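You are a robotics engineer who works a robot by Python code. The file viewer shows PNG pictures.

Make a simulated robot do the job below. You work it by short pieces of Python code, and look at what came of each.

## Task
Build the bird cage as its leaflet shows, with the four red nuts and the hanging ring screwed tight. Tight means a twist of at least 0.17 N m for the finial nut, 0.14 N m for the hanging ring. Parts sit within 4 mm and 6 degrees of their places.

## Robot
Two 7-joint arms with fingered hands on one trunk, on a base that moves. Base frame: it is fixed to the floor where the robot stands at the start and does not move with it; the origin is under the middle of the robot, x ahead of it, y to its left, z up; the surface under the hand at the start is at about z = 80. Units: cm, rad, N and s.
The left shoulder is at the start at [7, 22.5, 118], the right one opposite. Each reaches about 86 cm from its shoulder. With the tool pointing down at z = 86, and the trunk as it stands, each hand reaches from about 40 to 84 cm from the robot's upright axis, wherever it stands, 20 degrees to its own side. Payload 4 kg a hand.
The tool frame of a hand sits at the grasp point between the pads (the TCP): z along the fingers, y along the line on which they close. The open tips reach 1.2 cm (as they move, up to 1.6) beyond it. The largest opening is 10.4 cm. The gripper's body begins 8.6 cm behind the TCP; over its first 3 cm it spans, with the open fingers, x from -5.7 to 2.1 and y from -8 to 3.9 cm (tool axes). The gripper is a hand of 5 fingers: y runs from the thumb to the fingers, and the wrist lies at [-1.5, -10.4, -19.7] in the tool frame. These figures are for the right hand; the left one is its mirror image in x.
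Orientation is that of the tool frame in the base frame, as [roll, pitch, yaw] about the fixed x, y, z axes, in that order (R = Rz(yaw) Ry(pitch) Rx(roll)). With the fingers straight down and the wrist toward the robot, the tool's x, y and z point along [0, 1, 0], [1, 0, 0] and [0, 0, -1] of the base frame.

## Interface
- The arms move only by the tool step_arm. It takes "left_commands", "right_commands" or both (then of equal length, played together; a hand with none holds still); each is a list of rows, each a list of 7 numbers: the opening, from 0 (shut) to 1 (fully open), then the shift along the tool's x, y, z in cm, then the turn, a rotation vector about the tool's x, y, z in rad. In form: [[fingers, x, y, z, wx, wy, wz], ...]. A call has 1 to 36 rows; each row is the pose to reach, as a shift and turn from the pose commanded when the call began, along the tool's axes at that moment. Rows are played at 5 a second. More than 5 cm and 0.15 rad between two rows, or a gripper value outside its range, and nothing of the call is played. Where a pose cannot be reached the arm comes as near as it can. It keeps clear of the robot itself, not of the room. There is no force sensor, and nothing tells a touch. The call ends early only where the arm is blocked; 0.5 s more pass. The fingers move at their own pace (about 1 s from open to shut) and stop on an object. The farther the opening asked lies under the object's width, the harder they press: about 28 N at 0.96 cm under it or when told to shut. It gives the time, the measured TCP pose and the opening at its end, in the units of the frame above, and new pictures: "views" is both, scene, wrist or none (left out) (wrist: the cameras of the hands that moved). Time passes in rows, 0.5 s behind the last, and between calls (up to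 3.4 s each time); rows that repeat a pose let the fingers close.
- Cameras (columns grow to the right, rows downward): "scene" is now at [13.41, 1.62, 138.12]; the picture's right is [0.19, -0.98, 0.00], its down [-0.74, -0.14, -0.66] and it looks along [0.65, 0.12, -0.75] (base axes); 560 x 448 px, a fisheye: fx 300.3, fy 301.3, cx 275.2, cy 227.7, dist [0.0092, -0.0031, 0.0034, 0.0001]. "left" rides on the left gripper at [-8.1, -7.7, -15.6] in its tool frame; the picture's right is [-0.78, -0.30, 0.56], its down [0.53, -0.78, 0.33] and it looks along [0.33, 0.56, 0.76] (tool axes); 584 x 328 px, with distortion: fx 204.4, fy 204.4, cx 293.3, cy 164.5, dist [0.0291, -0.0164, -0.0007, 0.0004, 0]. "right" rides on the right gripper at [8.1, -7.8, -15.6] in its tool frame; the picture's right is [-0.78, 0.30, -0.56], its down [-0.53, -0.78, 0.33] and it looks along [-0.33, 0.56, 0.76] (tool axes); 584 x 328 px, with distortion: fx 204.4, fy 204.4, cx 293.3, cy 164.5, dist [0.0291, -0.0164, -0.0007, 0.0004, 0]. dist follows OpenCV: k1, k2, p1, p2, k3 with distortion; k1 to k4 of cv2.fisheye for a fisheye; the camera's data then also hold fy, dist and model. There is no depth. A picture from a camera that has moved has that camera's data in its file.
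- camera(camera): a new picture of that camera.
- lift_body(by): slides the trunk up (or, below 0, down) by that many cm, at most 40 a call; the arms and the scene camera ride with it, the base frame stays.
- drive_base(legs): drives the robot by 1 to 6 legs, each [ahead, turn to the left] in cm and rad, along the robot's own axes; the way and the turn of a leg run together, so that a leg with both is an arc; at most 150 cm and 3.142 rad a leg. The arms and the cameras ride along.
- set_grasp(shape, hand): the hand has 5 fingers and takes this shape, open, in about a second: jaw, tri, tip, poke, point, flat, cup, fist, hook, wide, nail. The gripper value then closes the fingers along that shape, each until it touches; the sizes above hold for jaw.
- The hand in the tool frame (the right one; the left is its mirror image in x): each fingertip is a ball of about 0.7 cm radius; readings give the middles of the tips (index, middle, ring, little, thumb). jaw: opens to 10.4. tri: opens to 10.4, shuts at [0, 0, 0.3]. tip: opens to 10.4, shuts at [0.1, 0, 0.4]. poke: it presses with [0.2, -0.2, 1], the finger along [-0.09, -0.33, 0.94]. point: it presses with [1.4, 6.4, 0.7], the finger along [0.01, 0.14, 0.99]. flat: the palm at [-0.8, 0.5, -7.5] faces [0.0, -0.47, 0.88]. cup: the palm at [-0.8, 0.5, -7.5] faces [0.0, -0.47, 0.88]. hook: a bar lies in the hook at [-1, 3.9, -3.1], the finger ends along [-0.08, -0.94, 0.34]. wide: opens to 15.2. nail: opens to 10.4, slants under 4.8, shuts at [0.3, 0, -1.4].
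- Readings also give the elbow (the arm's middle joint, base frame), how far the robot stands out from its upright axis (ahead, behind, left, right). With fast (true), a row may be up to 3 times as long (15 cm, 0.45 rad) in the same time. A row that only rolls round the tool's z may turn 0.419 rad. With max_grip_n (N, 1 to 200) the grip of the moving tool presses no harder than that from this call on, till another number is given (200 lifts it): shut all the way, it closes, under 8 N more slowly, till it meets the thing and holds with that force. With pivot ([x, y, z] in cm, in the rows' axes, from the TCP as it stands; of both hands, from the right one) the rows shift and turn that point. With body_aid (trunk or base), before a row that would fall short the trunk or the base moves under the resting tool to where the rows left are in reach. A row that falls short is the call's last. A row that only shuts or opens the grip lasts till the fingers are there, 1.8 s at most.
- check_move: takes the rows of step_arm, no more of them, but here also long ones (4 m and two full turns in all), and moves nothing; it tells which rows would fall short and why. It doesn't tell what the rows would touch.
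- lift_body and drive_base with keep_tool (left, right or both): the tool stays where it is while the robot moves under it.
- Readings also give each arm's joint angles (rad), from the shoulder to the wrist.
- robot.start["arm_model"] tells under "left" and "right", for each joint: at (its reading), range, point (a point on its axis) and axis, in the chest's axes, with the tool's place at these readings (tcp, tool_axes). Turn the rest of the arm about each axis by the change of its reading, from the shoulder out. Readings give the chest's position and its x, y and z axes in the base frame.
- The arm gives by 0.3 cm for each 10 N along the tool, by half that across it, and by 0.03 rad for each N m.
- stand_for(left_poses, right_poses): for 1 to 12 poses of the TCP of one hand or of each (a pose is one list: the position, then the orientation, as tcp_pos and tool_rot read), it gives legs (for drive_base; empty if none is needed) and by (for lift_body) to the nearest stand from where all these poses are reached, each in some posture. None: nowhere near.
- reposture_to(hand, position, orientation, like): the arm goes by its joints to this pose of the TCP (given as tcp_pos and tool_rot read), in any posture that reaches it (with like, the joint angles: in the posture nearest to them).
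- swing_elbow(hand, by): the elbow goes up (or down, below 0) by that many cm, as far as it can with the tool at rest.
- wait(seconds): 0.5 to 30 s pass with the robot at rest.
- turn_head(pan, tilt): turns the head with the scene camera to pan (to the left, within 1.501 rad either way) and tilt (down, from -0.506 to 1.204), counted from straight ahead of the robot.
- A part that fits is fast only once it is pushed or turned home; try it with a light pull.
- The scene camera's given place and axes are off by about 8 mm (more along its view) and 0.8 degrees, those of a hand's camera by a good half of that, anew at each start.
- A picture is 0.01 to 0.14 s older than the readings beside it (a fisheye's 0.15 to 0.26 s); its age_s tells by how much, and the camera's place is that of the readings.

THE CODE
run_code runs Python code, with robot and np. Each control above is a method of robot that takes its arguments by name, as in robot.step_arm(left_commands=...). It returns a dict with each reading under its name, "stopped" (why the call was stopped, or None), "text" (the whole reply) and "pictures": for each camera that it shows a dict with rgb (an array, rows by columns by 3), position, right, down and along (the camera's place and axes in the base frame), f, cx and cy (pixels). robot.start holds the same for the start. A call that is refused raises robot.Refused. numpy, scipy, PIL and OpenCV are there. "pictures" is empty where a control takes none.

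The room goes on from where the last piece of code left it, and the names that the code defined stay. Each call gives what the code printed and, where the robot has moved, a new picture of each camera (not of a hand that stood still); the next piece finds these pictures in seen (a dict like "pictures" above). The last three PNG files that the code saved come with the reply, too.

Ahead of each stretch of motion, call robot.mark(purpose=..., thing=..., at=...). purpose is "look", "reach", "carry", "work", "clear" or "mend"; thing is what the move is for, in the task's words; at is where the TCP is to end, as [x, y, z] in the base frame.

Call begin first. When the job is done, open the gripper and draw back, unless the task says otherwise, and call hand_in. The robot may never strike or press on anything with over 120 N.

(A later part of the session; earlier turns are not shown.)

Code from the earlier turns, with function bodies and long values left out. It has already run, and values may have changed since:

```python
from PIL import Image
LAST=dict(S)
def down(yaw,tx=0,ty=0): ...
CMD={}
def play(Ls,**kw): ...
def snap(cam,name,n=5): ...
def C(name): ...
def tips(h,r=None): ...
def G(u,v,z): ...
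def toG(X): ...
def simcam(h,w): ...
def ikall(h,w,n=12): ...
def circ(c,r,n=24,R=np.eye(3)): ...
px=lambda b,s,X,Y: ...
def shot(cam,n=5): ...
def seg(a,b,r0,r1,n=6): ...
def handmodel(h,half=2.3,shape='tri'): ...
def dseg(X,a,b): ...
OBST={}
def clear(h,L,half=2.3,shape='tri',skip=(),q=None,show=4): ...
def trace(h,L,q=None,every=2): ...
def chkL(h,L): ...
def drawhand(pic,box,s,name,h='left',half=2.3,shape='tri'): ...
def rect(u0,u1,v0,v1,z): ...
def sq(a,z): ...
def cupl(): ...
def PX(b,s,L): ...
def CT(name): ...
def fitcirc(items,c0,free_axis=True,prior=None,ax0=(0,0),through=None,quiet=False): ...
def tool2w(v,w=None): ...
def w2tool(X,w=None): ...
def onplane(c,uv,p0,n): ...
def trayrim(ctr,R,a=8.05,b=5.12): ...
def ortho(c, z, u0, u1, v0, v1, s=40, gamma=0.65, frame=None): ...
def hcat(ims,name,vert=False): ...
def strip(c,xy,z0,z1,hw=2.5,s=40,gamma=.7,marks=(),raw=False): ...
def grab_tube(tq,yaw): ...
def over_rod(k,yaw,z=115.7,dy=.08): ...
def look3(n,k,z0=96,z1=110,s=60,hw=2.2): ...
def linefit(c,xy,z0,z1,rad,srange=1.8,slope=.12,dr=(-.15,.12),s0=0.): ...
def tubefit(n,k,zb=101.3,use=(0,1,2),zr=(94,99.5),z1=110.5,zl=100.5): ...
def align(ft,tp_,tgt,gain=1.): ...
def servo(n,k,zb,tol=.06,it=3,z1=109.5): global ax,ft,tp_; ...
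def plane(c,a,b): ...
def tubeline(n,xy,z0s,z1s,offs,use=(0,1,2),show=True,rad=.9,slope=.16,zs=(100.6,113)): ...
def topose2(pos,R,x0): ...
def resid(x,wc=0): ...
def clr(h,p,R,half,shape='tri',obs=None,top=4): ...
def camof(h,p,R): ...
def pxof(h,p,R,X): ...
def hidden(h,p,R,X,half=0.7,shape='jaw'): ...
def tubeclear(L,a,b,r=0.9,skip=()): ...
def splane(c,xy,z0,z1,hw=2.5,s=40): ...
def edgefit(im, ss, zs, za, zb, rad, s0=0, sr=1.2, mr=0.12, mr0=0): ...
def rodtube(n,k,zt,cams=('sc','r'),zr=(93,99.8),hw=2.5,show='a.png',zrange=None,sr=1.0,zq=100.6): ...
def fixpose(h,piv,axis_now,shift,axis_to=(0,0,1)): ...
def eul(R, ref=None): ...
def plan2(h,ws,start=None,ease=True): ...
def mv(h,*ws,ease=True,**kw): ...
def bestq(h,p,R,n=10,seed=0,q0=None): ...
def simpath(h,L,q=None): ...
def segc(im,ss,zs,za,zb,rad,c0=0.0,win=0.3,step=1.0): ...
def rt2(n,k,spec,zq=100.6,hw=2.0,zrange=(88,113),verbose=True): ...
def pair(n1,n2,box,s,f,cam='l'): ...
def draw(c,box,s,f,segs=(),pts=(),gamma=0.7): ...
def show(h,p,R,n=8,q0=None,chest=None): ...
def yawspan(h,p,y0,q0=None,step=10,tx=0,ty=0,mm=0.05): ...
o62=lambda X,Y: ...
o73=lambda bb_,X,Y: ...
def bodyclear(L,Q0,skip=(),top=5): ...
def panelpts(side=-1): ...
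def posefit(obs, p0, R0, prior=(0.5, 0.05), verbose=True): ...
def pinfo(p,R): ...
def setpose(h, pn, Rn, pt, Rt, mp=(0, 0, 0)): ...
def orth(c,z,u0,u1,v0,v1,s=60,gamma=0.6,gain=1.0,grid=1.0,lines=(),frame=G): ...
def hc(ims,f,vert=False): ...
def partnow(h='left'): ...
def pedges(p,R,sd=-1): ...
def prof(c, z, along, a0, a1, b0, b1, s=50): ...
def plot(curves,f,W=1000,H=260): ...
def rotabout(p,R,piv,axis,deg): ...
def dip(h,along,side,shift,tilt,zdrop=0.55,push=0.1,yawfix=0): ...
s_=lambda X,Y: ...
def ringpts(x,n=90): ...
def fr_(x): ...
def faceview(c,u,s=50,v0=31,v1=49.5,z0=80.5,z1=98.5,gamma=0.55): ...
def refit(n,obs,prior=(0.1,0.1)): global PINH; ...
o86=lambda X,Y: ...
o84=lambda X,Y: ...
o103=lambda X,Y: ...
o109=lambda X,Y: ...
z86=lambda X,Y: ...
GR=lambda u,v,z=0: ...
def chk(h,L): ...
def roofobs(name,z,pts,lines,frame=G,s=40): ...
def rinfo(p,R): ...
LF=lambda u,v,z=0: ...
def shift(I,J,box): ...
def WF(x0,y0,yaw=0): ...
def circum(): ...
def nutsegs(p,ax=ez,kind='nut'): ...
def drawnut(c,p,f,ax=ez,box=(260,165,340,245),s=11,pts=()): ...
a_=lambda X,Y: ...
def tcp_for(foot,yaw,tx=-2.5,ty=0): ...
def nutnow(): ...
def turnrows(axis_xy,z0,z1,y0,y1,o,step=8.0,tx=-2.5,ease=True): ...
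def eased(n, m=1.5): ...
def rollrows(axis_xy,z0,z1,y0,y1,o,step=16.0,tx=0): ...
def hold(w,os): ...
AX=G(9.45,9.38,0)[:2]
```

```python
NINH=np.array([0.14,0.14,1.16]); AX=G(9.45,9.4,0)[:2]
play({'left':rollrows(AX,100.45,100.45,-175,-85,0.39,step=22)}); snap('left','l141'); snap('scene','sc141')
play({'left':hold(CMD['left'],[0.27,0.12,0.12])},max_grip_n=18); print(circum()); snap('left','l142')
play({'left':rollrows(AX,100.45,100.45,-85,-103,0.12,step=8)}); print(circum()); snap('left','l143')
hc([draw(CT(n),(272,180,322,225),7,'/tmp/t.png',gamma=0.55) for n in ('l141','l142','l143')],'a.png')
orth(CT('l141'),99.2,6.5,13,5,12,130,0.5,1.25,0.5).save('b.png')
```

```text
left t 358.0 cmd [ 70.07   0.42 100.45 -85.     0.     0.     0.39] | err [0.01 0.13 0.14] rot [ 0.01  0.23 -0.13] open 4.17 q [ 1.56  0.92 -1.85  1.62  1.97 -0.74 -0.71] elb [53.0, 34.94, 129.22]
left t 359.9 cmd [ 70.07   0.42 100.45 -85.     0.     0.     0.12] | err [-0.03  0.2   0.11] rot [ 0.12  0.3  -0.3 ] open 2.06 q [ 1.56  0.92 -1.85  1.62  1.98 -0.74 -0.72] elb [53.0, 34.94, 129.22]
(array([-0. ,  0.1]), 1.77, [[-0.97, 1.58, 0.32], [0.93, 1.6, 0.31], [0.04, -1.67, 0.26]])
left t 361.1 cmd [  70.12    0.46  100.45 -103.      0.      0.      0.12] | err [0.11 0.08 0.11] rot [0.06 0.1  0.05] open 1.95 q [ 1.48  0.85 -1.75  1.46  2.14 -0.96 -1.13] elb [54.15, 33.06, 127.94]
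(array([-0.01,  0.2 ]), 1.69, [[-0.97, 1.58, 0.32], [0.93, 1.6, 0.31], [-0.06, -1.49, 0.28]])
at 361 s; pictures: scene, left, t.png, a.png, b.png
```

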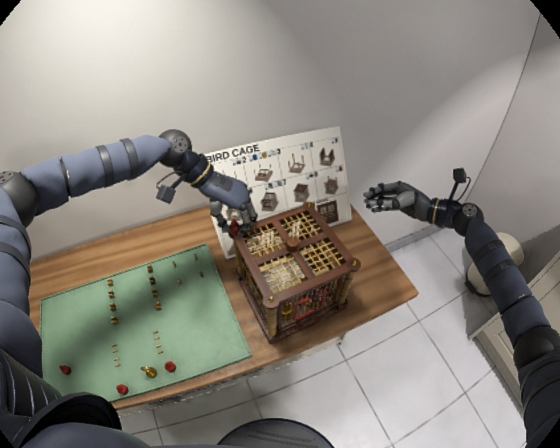

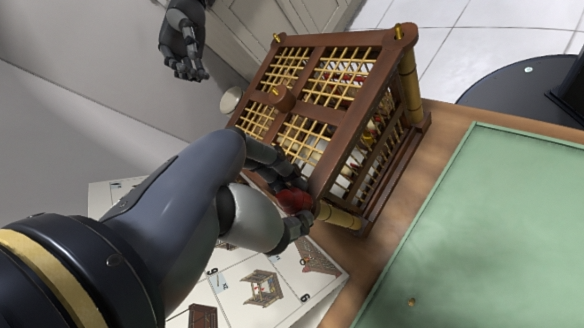

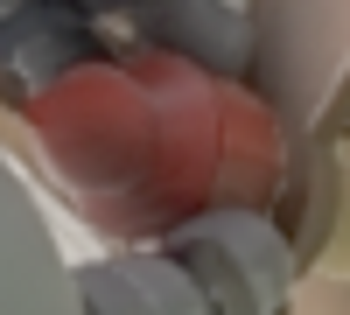

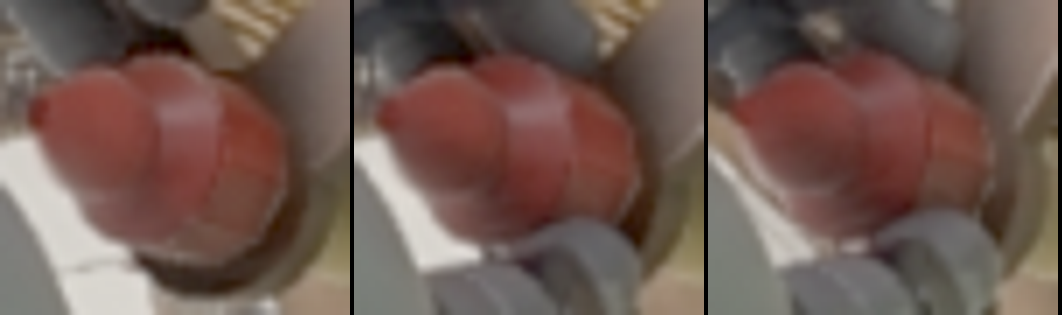

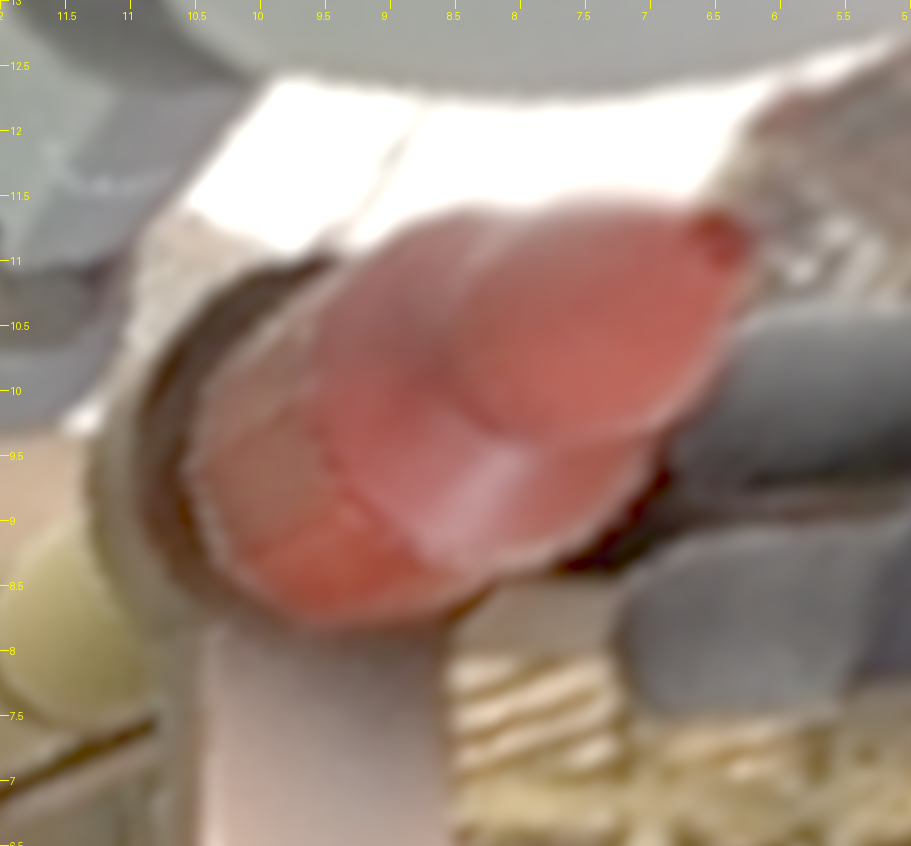

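```python
play({'left':rollrows(AX,100.45,100.45,-103,-121,0.12,step=8)}); print(circum()); snap('left','l144')
play({'left':rollrows(AX,100.45,100.45,-121,-139,0.12,step=8)}); print(circum()); snap('left','l145'); snap('scene','sc145')
def facet(names,f,box=(296,183,322,217),s=10):
    ims=[]
    for n in names:
        a=C(n)['rgb'][box[1]:box[3],box[0]:box[2]].astype(float); a=np.clip(a/np.percentile(a[...,0],90)*0.8,0,1)**0.8
        ims.append(Image.fromarray((a*255).astype(np.uint8)).resize(((box[2]-box[0])*s,(box[3]-box[1])*s),Image.BICUBIC))
    hc(ims,f)
facet(('l142','l143','l144','l145'),'a.png')
```

```text
left t 362.3 cmd [  70.18    0.48  100.45 -121.      0.      0.      0.12] | err [0.1  0.07 0.12] rot [-0.27  0.17  0.  ] open 1.88 q [ 1.48  0.76 -1.72  1.3   2.23 -1.2  -1.46] elb [55.43, 30.28, 127.5]
(array([0.05, 0.16]), 1.69, [[-0.9, 1.55, 0.34], [0.93, 1.6, 0.31], [-0.04, -1.53, 0.31]])
left t 363.3 cmd [  70.24    0.49  100.45 -139.      0.      0.      0.12] | err [-0.15  0.12  0.11] rot [-0.1   0.11  0.24] open 1.88 q [ 1.46  0.65 -1.69  1.15  2.22 -1.43 -1.73] elb [56.76, 26.97, 126.2]
(array([0.04, 0.15]), 1.69, [[-0.9, 1.55, 0.34], [0.97, 1.56, 0.34], [-0.04, -1.53, 0.31]])
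at 363 s; pictures: scene, left, a.png
```

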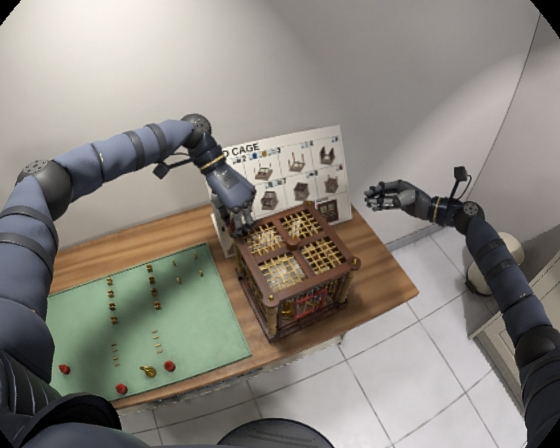

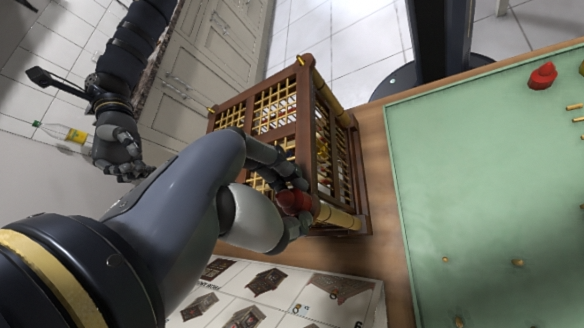

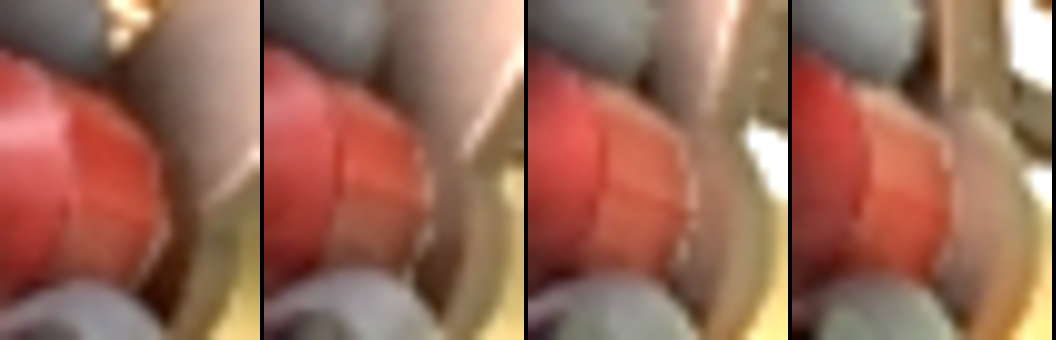

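```python
robot.mark(purpose='work',thing='red nut',at=[70.24,0.49,100.8])
mv('left',dict(z=100.8,n=2),ease=False); print(circum()); snap('left','l146'); snap('scene','sc146')
hc([draw(CT(n),(272,175,347,235),7,'/tmp/t.png',gamma=0.55) for n in ('l145','l146')],'a.png')
hc([orth(CT(n),99.2,5,14,4,14,50,0.55,1.2,1) for n in ('l145','l146')],'b.png')
```

```text
left t 364.1 cmd [  70.24    0.49  100.8  -139.      0.      0.      0.12] | err [ 0.07  0.09 -0.2 ] rot [-0.05  0.23  0.41] open 1.79 q [ 1.46  0.65 -1.7   1.15  2.23 -1.42 -1.74] elb [56.5, 26.7, 127.09]
(array([0.07, 0.2 ]), 1.65, [[-0.95, 1.51, 0.41], [0.92, 1.62, 0.43], [0.12, -1.45, 0.21]])
at 364 s; pictures: scene, t.png, a.png, b.png
```

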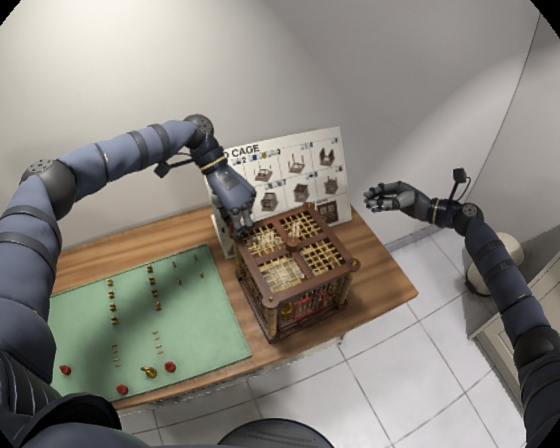

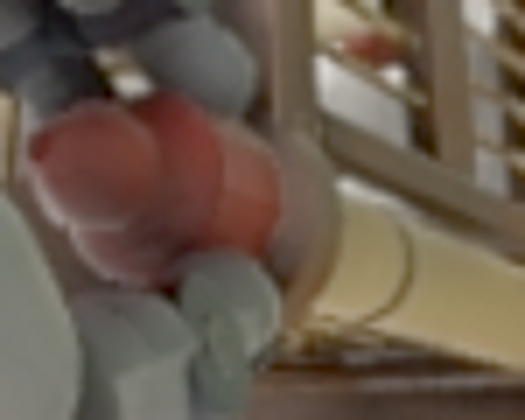

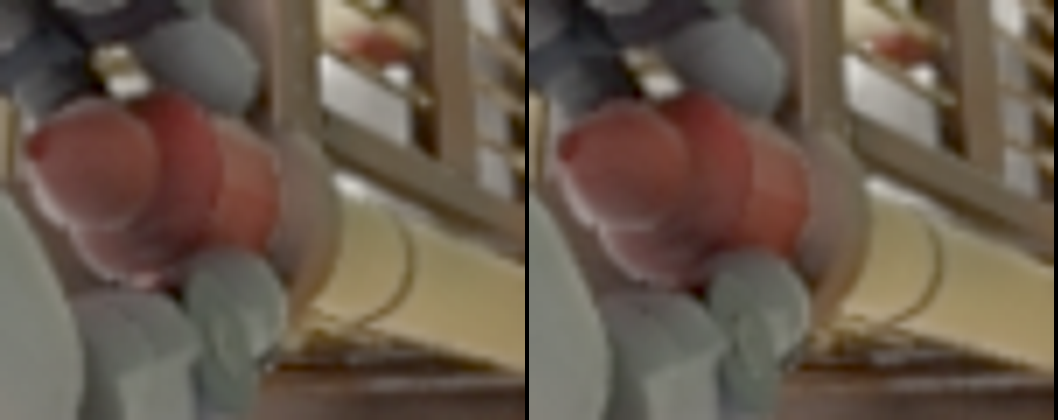

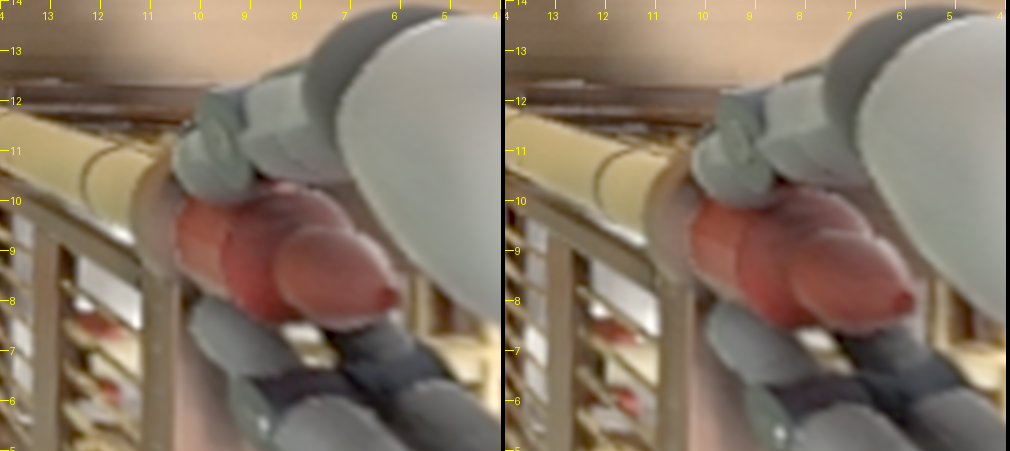

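```python
robot.mark(purpose='work',thing='red nut',at=[70.2,0.3,100.45])
OC=0.12
def regrip(y0,y1,z,step=22):
    Lr=hold(CMD['left'],[0.27,0.39])+rollrows(AX,CMD['left'][2],z,y0,y1,0.39,step=step)
    return Lr+hold(Lr[-1],[0.27,OC,OC])
L=[np.r_[CMD['left'][:2],100.45,CMD['left'][3:]]]+rollrows(AX,100.45,100.45,-139,-180,OC,step=14)
play({'left':L}); snap('left','l147')
play({'left':regrip(-180,75,100.45)}); print(circum())
play({'left':rollrows(AX,100.45,100.42,75,-162,OC,step=16)}); print(circum()); snap('left','l148')
play({'left':rollrows(AX,100.42,100.42,-162,-180,OC,step=9)}); print(circum()); snap('left','l149'); snap('scene','sc149')
facet(('l147','l148','l149'),'a.png')
hc([orth(CT(n),99.2,5.5,12.5,6,12,57,0.55,1.2,0.5) for n in ('l139','l147','l149')],'b.png')
```

```text
left t 365.6 cmd [  70.37    0.43  100.45 -180.      0.      0.      0.12] | err [0.1  0.04 0.16] rot [ 0.    0.09 -0.36] open 1.78 q [ 1.48  0.41 -1.75  0.89  2.09 -1.82 -2.35] elb [58.24, 18.7, 126.85]
left t 372.6 cmd [ 70.32   0.12 100.45  75.     0.     0.     0.12] | err [0.06 0.2  0.09] rot [ 0.06 -0.13  0.07] open 1.95 q [ 1.55  0.41 -1.85  1.48  1.29 -1.86  2.68] elb [58.25, 19.16, 129.14]
(array([0.12, 0.05]), 1.74, [[-0.88, 1.47, 0.28], [0.95, 1.58, 0.24], [-0.01, -1.69, 0.21]])
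left t 376.4 cmd [  70.32    0.46  100.42 -162.      0.      0.      0.12] | err [-0.07  0.18  0.21] rot [-0.39  0.27  0.15] open 1.77 q [ 1.47  0.51 -1.72  0.97  2.19 -1.67 -2.09] elb [57.67, 22.31, 126.81]
(array([0.07, 0.04]), 1.65, [[-0.85, 1.41, 0.38], [0.8, 1.52, 0.33], [-0.1, -1.61, 0.22]])
left t 377.4 cmd [  70.37    0.43  100.42 -180.      0.      0.      0.12] | err [-0.06  0.18  0.14] rot [-0.23 -0.15 -0.13] open 1.77 q [ 1.5   0.41 -1.78  0.9   2.12 -1.8  -2.36] elb [58.01, 19.26, 127.39]
(array([0.13, 0.19]), 1.56, [[-0.85, 1.41, 0.38], [0.86, 1.57, 0.29], [-0.04, -1.36, 0.28]])
at 377 s; pictures: scene, left, a.png, b.png
```

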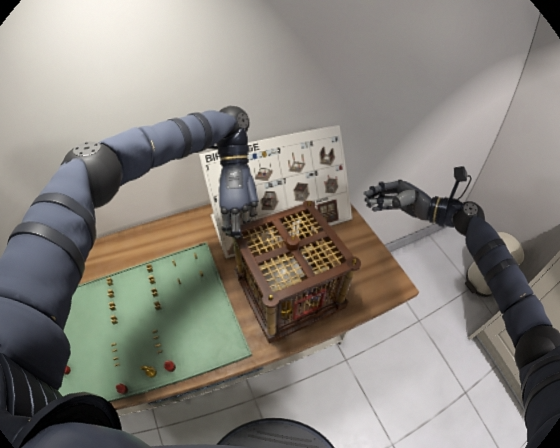

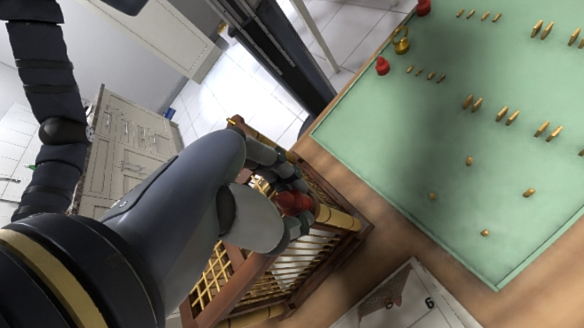

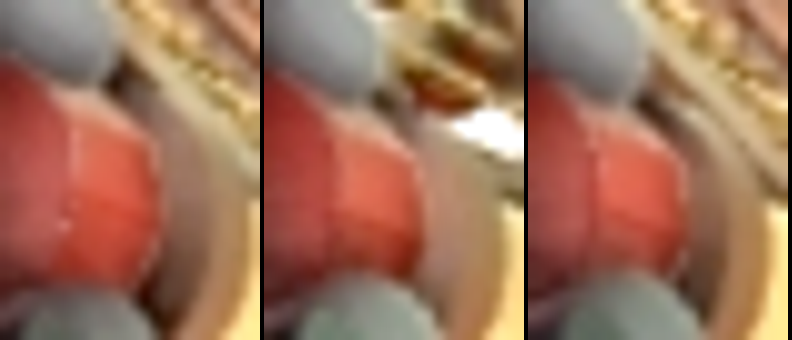

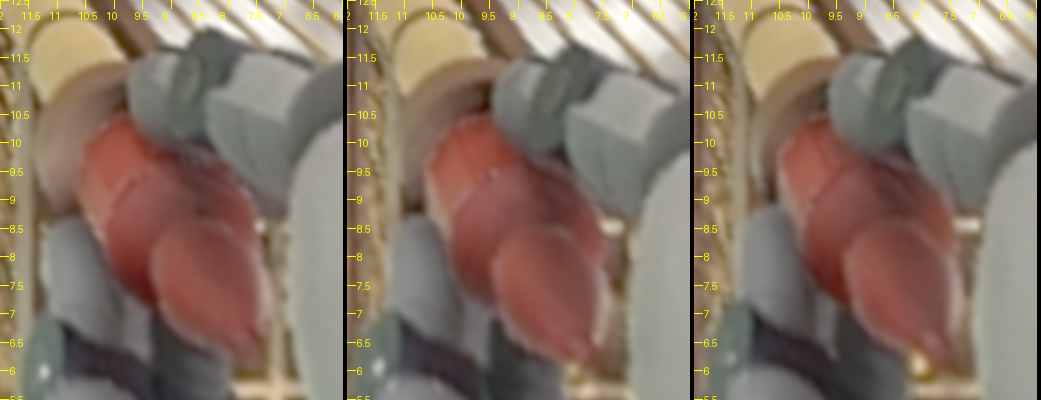

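```python
VF=lambda u,v,z=0: G(9.5,v,u)   # upright plane through the far rods
names=('sc129','sc130','sc141','sc145')
hc([orth(C(n),0,97,105,6.5,12.5,42,0.8,1.0,1,frame=VF) for n in names],'a.png')
hc([orth(C(n),0,97,103,-12.5,-6.5,42,0.8,1.0,1,frame=VF) for n in names],'b.png')
VN=lambda u,v,z=0: G(-9.5,v,u)
hc([orth(C(n),0,97,103,6.5,12.5,42,0.8,1.0,1,frame=VN) for n in names],'c.png')
```

```text
at 377 s; pictures: a.png, b.png, c.png
```

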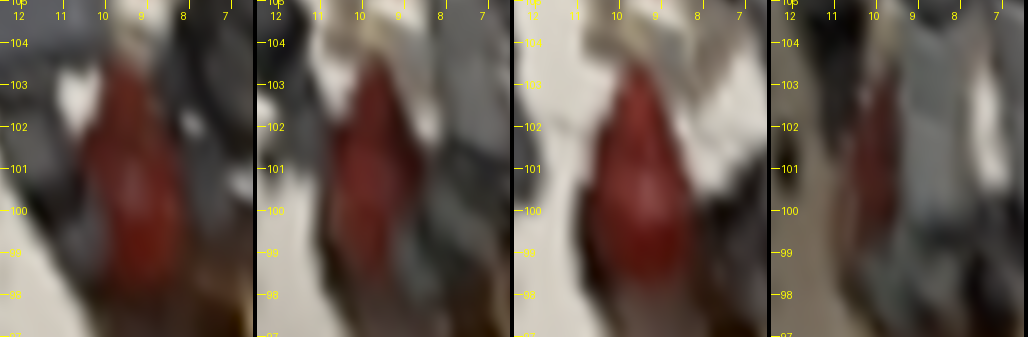

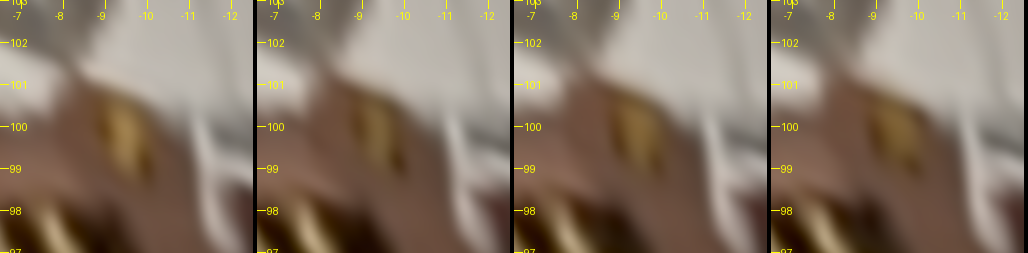

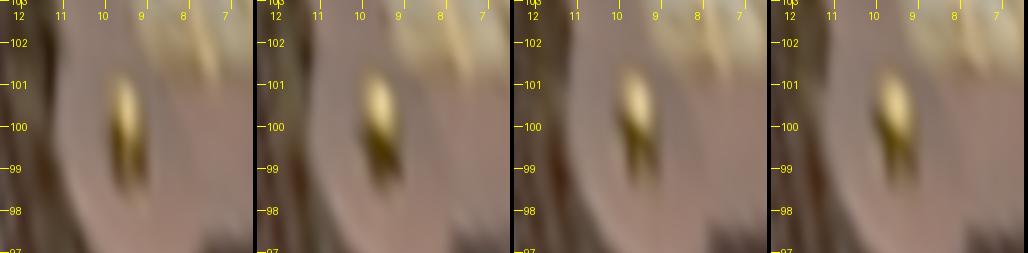

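```python
PI=[150]
def nm(): PI[0]+=1; return str(PI[0])
def stroke(yhi,ylo,z,test=True,step=21,rstep=23.5):
    y=CMD['left'][3]; y=y-360 if y>yhi+1 else y
    Lr=hold(CMD['left'],[0.36])+rollrows(AX,CMD['left'][2],z,y,yhi,0.39,step=rstep); Lr+=hold(Lr[-1],[OC])
    ye=ylo+18 if test else ylo
    play({'left':Lr+rollrows(AX,z,z,yhi,ye,OC,step=step)}); a='l'+nm(); snap('left',a)
    if not test: return [a]
    play({'left':rollrows(AX,z,z,ye,ylo,OC,step=12)}); b='l'+nm(); snap('left',b); print(a,b,circum())
    return [a,b]
t0=LAST['time_s']; S=stroke(75,-182,100.52); print(LAST['time_s']-t0)
facet(S,'a.png'); hc([orth(CT(n),99.2,5.5,12.5,6,12,57,0.55,1.2,0.5) for n in ('l149',S[1])],'b.png')
```

```text
left t 385.8 cmd [  70.32    0.46  100.52 -164.      0.      0.      0.12] | err [-0.05 -0.02  0.11] rot [-0.19  0.04 -0.03] open 1.81 q [ 1.48  0.49 -1.74  0.96  2.18 -1.68 -2.12] elb [57.8, 21.59, 126.83]
left t 386.7 cmd [  70.37    0.42  100.52 -182.      0.      0.      0.12] | err [-0.1  -0.01  0.12] rot [-0.23 -0.03 -0.25] open 1.81 q [ 1.48  0.4  -1.75  0.88  2.08 -1.82 -2.38] elb [57.91, 18.77, 126.81]
l151 l152 (array([-0.15,  0.18]), 1.7, [[-0.86, 1.72, 0.42], [0.97, 1.45, 0.31], [0.05, -1.51, 0.16]])
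9.300000000000011
at 387 s; pictures: scene, a.png, b.png
```

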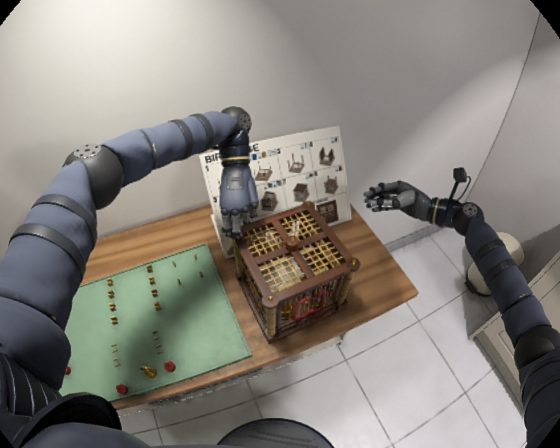

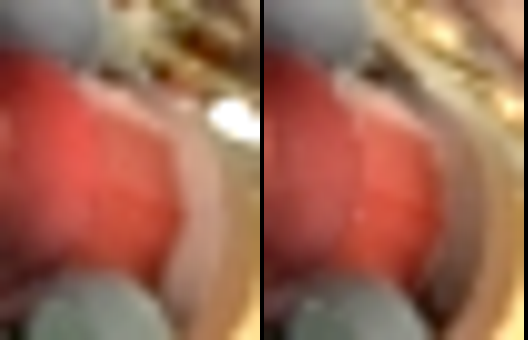

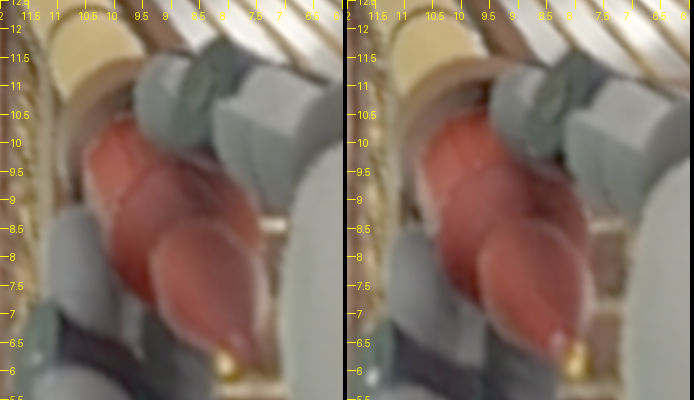

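```python
z=100.52
Lr=hold(CMD['left'],[0.36])+rollrows(AX,z,z,-182,75,0.39,step=23.5); Lr+=hold(Lr[-1],[OC])
play({'left':Lr+rollrows(AX,z,z,75,-88,OC,step=21)}); snap('scene','sc153',n=8); snap('left','l153')
play({'left':rollrows(AX,z,z,-88,-164,OC,step=21)}); snap('left','l154')
play({'left':rollrows(AX,z,z,-164,-182,OC,step=12)}); snap('left','l155'); print(circum()); PI[0]=155
facet(('l153','l154','l155'),'a.png')
hc([orth(C(n),0,97,105,6.5,12.5,55,0.8,1.0,1,frame=VF) for n in ('sc130','sc141','sc153')],'b.png')
hc([orth(CT(n),99.2,6.5,13,5,12,48,0.5,1.25,0.5) for n in ('l141','l142','l153')],'c.png')
```

```text
left t 394.2 cmd [ 70.08   0.42 100.52 -88.     0.     0.     0.12] | err [-0.    0.2   0.28] rot [-0.54 -0.25 -0.28] open 1.95 q [ 1.59  0.91 -1.9   1.6   2.06 -0.74 -0.82] elb [53.42, 34.86, 129.99]
left t 395.7 cmd [  70.32    0.46  100.52 -164.      0.      0.      0.12] | err [0.08 0.29 0.12] rot [-0.56 -0.13  0.43] open 1.75 q [ 1.49  0.5  -1.75  0.97  2.19 -1.68 -2.11] elb [57.85, 22.25, 126.68]
left t 396.6 cmd [  70.37    0.42  100.52 -182.      0.      0.      0.12] | err [0.12 0.29 0.15] rot [-0.   -0.15  0.67] open 1.84 q [ 1.49  0.4  -1.78  0.89  2.11 -1.81 -2.38] elb [57.94, 18.7, 127.35]
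(array([0.36, 0.11]), 1.65, [[-0.77, 1.31, 0.34], [0.97, 1.64, 0.37], [-0.36, -1.37, 0.23]])
at 397 s; pictures: scene, left, a.png, b.png, c.png
```

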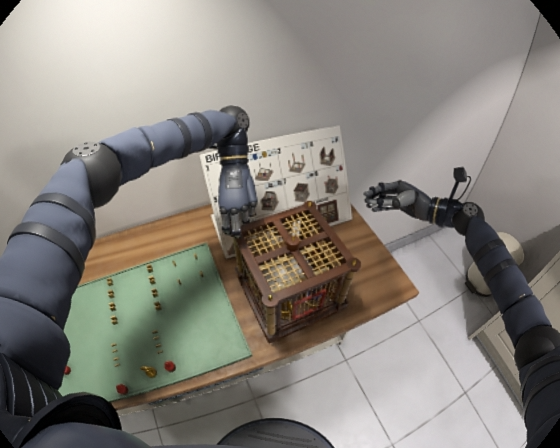

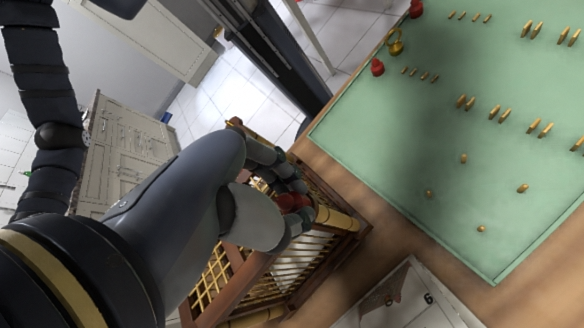

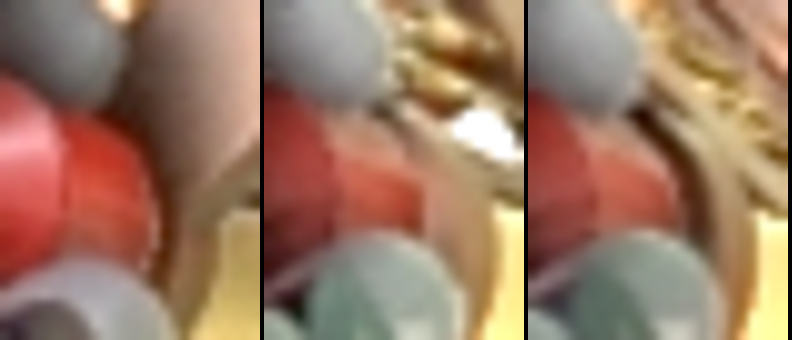

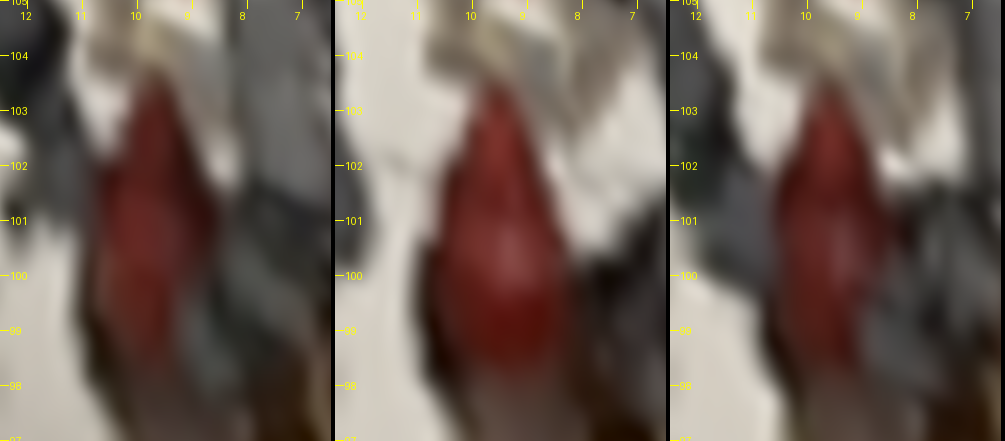

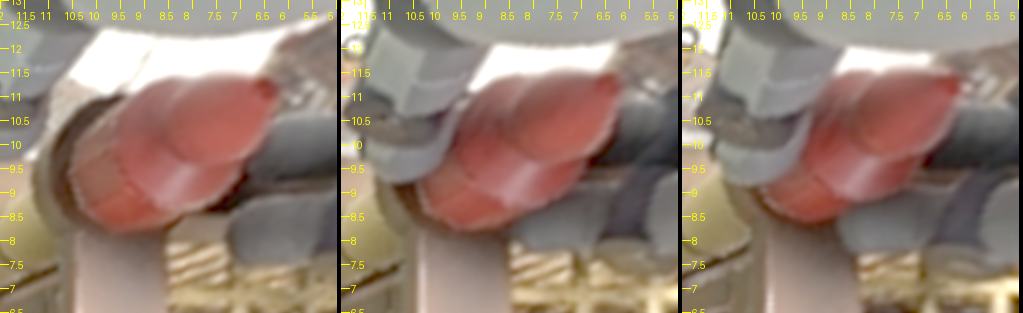

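```python
robot.mark(purpose='clear',thing='red nut',at=[70.37,0.42,106])
mv('left',dict(o=0.39,n=2),ease=False); snap('left','l156'); snap('scene','sc156'); PI[0]=156
hc([orth(CT(n),99.2,5.5,12.5,6,12,85,0.55,1.2,0.5) for n in ('l140','l156')],'b.png')
```

```text
left t 398.5 cmd [ 70.37   0.42 100.52 178.     0.     0.     0.39] | err [0.05 0.05 0.18] rot [ 0.17 -0.04  0.04] open 4.26 q [ 1.49  0.4  -1.78  0.89  2.11 -1.82 -2.38] elb [58.32, 18.92, 127.28]
at 399 s; pictures: scene, left, b.png
```

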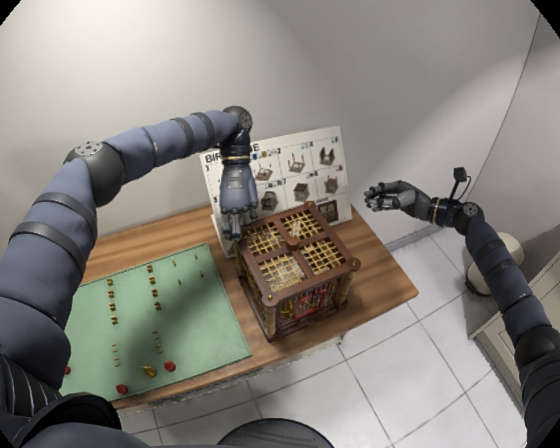

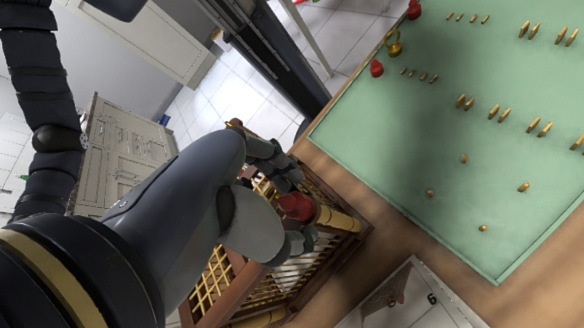

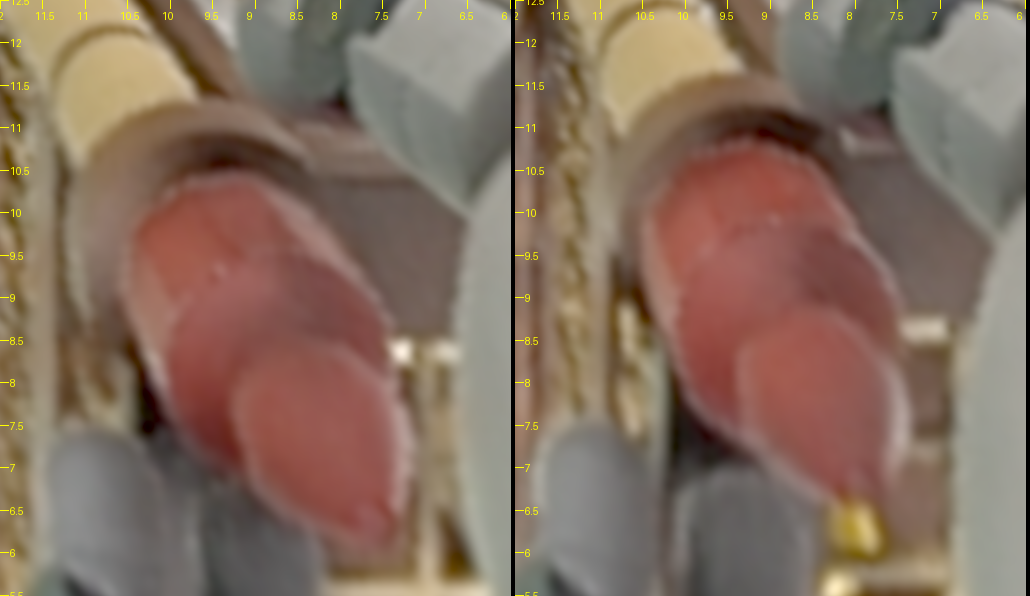

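```python
hc([orth(C(n),99.2,-13,13,-13,13,20,0.6,1.1,1) for n in ('sc124','sc156')],'a.png')
hc([orth(C(n),81.5,-14,14,-14,26,13,0.6,1.1,2) for n in ('sc124','sc156')],'b.png')
hc([orth(CT(n),81.5,-14,20,0,30,17,0.6,1.1,1) for n in ('l149','l156')],'c.png')
```

```text
at 399 s; pictures: a.png, b.png, c.png
```

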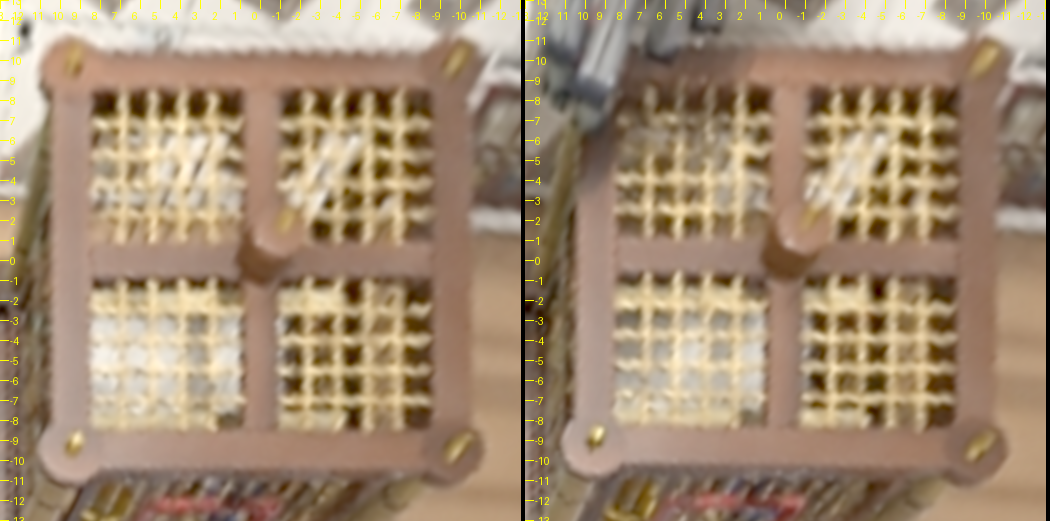

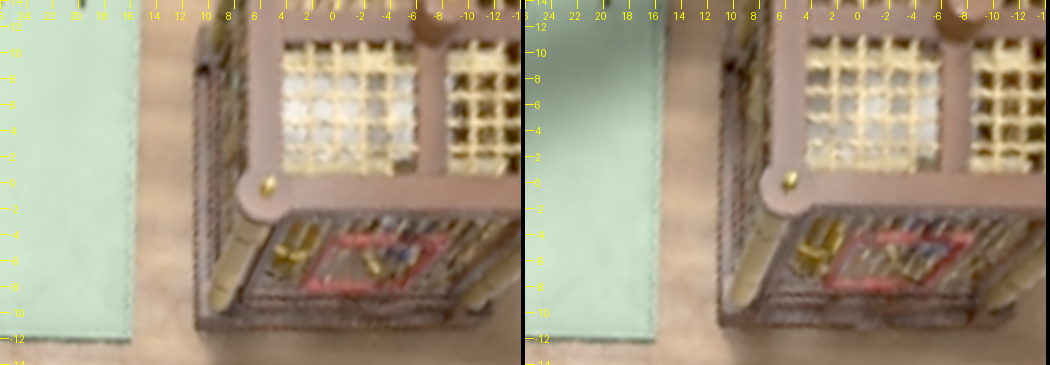

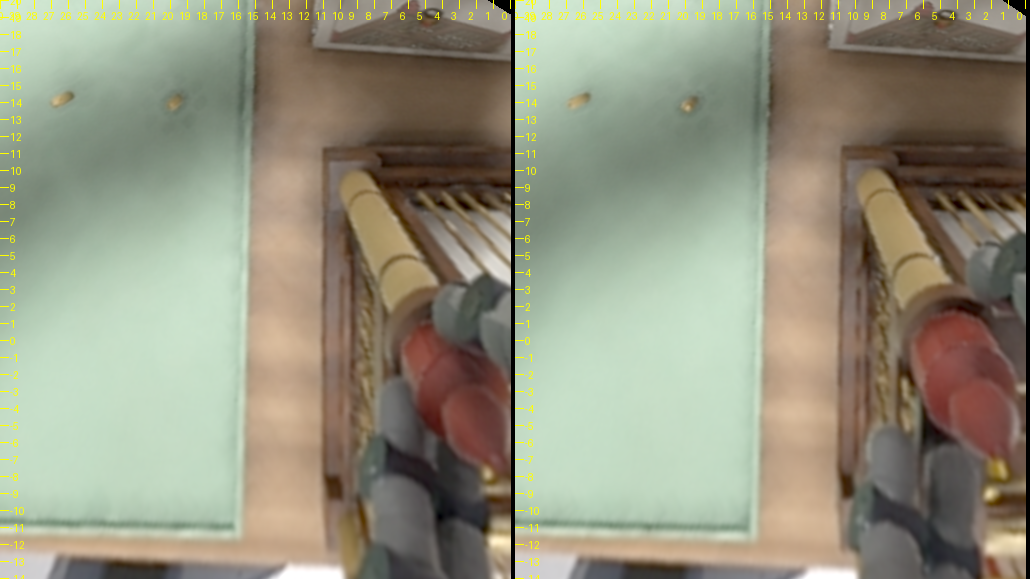

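```python
OBST['nutFL']=(G(9.75,9.2,99.5),G(9.75,9.2,102.4),1.25)
N4=np.array([45.46,18.8,82.0])
L0=plan2('left',[dict(z=105.3,n=2)],ease=False)
L1=plan2('left',[dict(p=G(6,20,104.5),yaw=-172,v=4.2),dict(p=G(-4,32,94),v=4.2,yaw=-160),dict(p=N4+[0,0,7.5],v=4),dict(p=N4+[0,0,4.4],v=3)],start=L0[-1])
L=L0+L1+plan2('left',[dict(p=N4)],start=L1[-1]); print(len(L)); chk('left',L); clear('left',L[2:],half=2.8,skip=('n4',)); trace('left',L,every=3)
```

```text
14
every row is in reach
left fingertips at the last pose, as now bent (base frame): [[42.7, 18.8, 81.7], [43.3, 17.2, 81.7], [47.0, 16.8, 87.6], [47.5, 15.7, 88.4], [48.2, 19.9, 81.9]]
ik err 0.0 margin 0.19 q [ 0.86  1.18 -1.66  1.84  1.76 -1.13 -2.03] elbow [ 44.21  42.74 120.63] [('nutFL', 2.2, 0, (0.0, -3.0, 0.0)), ('ring', 2.7, 10, (-1.0, 3.0, 0.0)), ('rodFL', 4.2, 0, (0.0, -3.0, 0.0)), ('roof', 5.2, 0, (0.0, -3.0, 0.0))]
0 [ 70.37   0.42 102.91 178.  ] [ 1.51  0.41 -1.74  0.91  2.09 -1.86 -2.35] 0.0 [ 58.02  19.04 128.06]
3 [  65.23    6.81  104.63 -174.64] [ 1.52  0.74 -1.67  1.36  2.11 -1.77 -2.1 ] 0.0 [ 55.77  29.69 128.63]
6 [  56.67   13.14   99.21 -165.96] [ 1.37  1.06 -1.66  1.77  2.04 -1.55 -1.95] 0.0 [ 49.97  38.96 126.51]
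9 [  48.03   17.83   92.03 -160.07] [ 1.13  1.28 -1.68  1.99  1.88 -1.31 -1.92] 0.0 [ 44.05  44.11 125.1 ]
12 [  45.46   18.8    84.2  -160.  ] [ 0.9   1.22 -1.67  1.9   1.77 -1.15 -2.  ] 0.0 [ 43.9   43.39 121.85]
13 [  45.46   18.8    82.   -160.  ] [ 0.85  1.18 -1.65  1.84  1.76 -1.13 -2.02] 0.0 [ 44.12  42.77 120.54]
at 399 s; pictures: scene
```

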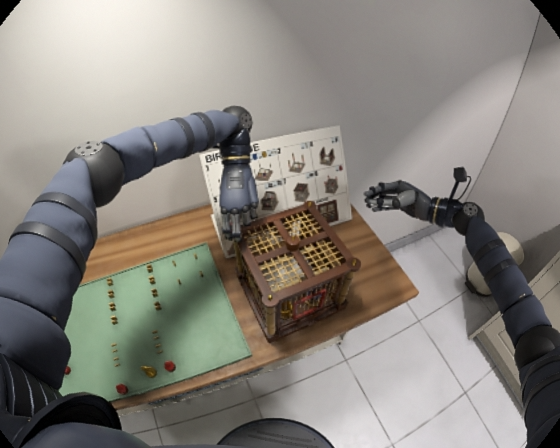

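```python
play({'left':L0}); snap('left','l157')
robot.mark(purpose='reach',thing='red nut',at=[45.46,18.8,82.0])
play({'left':L1}); snap('left','l158'); snap('scene','sc158'); PI[0]=158
c=CT('l158'); drawnut(c,np.array([45.46,18.8,80.85]),'a.png',box=(285,175,365,255))
hc([orth(C(n),99.2,-13,13,-13,13,20,0.6,1.1,1) for n in ('sc124','sc158')],'b.png')
```

```text
left t 399.4 cmd [ 70.37   0.42 105.3  178.     0.     0.     0.39] | err [-0.    0.09  0.17] rot [ 0.17 -0.15  0.04] open 4.27 q [ 1.57  0.42 -1.76  0.94  2.14 -1.88 -2.33] elb [58.25, 19.46, 129.66]
left t 401.8 cmd [  45.46   18.8    86.4  -160.      0.      0.      0.39] | err [0.1  0.27 0.16] rot [ 0.21 -0.08 -0.19] open 4.27 q [ 1.24  1.24 -2.01  1.96  1.85 -1.09 -1.99] elb [45.39, 43.22, 125.02]
at 402 s; pictures: scene, left, a.png, b.png
```

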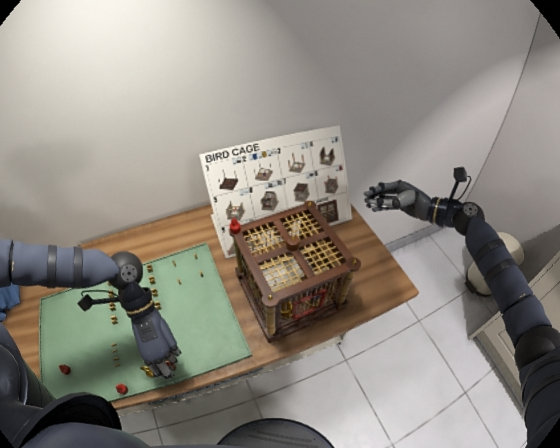

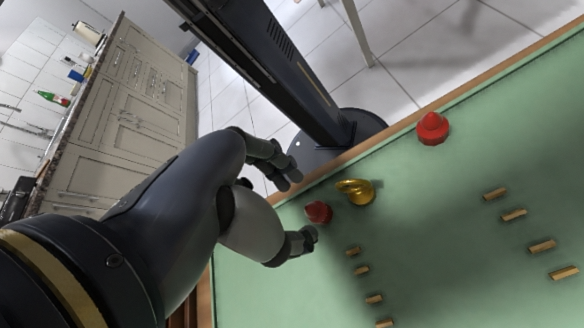

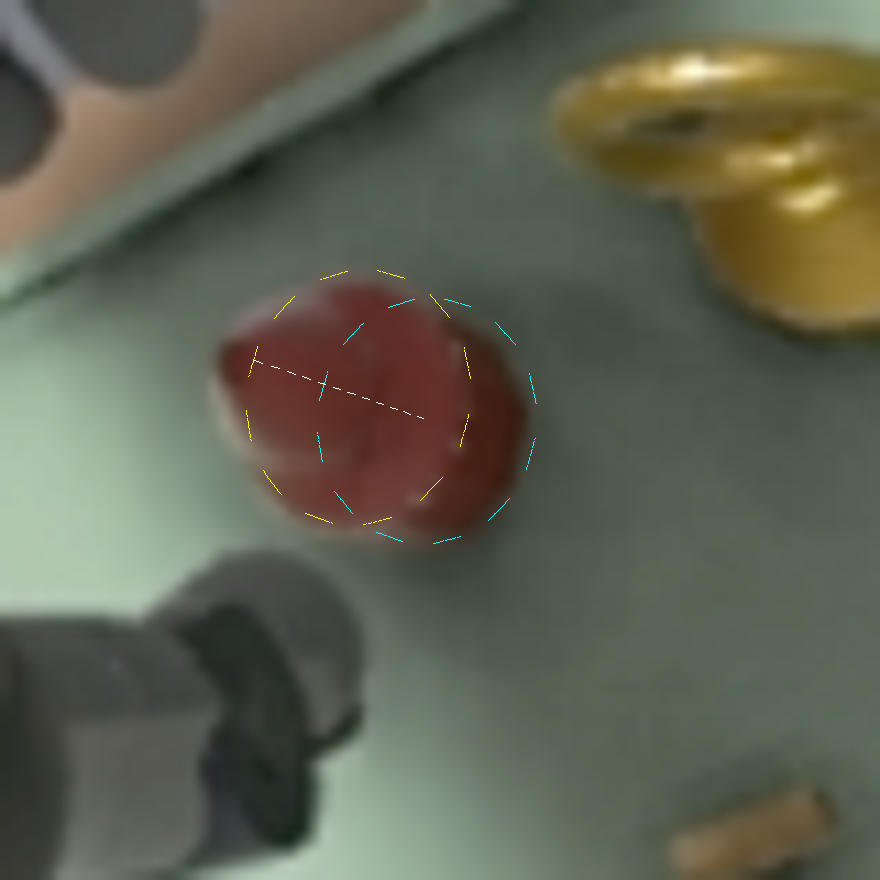

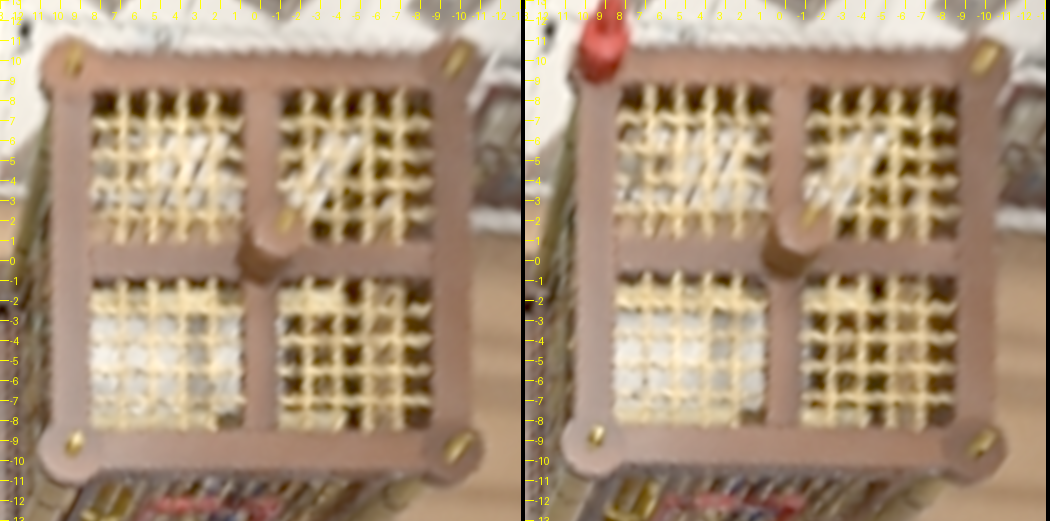

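```python
def nutfit(name,base,top,p0,box0,s=11,hz=0.05):
    c=CT(name); a_=lambda X,Y:px(box0,s,X,Y); it=[]
    if base: it.append((c,np.array([a_(*q) for q in base]),0,1.22))
    if top: it.append((c,np.array([a_(*q) for q in top]),1.5,1.23))
    return fitcirc(it,np.array(p0,float),free_axis=False,prior=np.array([1,1,hz]))[0]
pn=nutfit('l158',((500,335),(530,415),(515,490),(460,540)),((355,275),(420,298),(466,380),(455,460),(350,535),(275,495)),(45.46,18.8,80.85),(285,175))
def grabnut(pn,yaw,z=82.0,tx=0,o=0.155,f=10):
    p=pn-down(yaw,tx,0)@np.array([0.12,0.13,0])
    mv('left',dict(p=[p[0],p[1],z+2],o=0.37,yaw=yaw,tx=tx,n=1.5),dict(z=z,n=1.5),dict(o=0.26,n=1),dict(o=o,n=3),ease=False,max_grip_n=f); print(circum())
    n='l'+nm(); snap('left',n); return n
n=grabnut(pn,-160); w=CMD['left']; pn=w[:3]+down(*w[3:6])@np.array([0.1,0.12,1.15]); drawnut(CT(n),pn,'a.png'); print(n,pn)
```

```text
fit [45.52 18.76 80.85] axis [  0.   0. 100.] rms 0.12138030636371344
left t 404.7 cmd [  45.6    18.92   82.   -160.      0.      0.      0.15] | err [-0.14  0.07  0.08] rot [ 0.1  -0.12 -0.19] open 2.11 q [ 1.14  1.16 -2.01  1.84  1.85 -1.02 -2.06] elb [46.43, 41.9, 123.02]
(array([0.24, 0.1 ]), 1.77, [[-0.89, 1.45, 0.42], [0.89, 1.74, 0.22], [-0.12, -1.63, 0.19]])
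l159 [45.52 18.79 80.85]
at 405 s; pictures: scene, left, a.png
```

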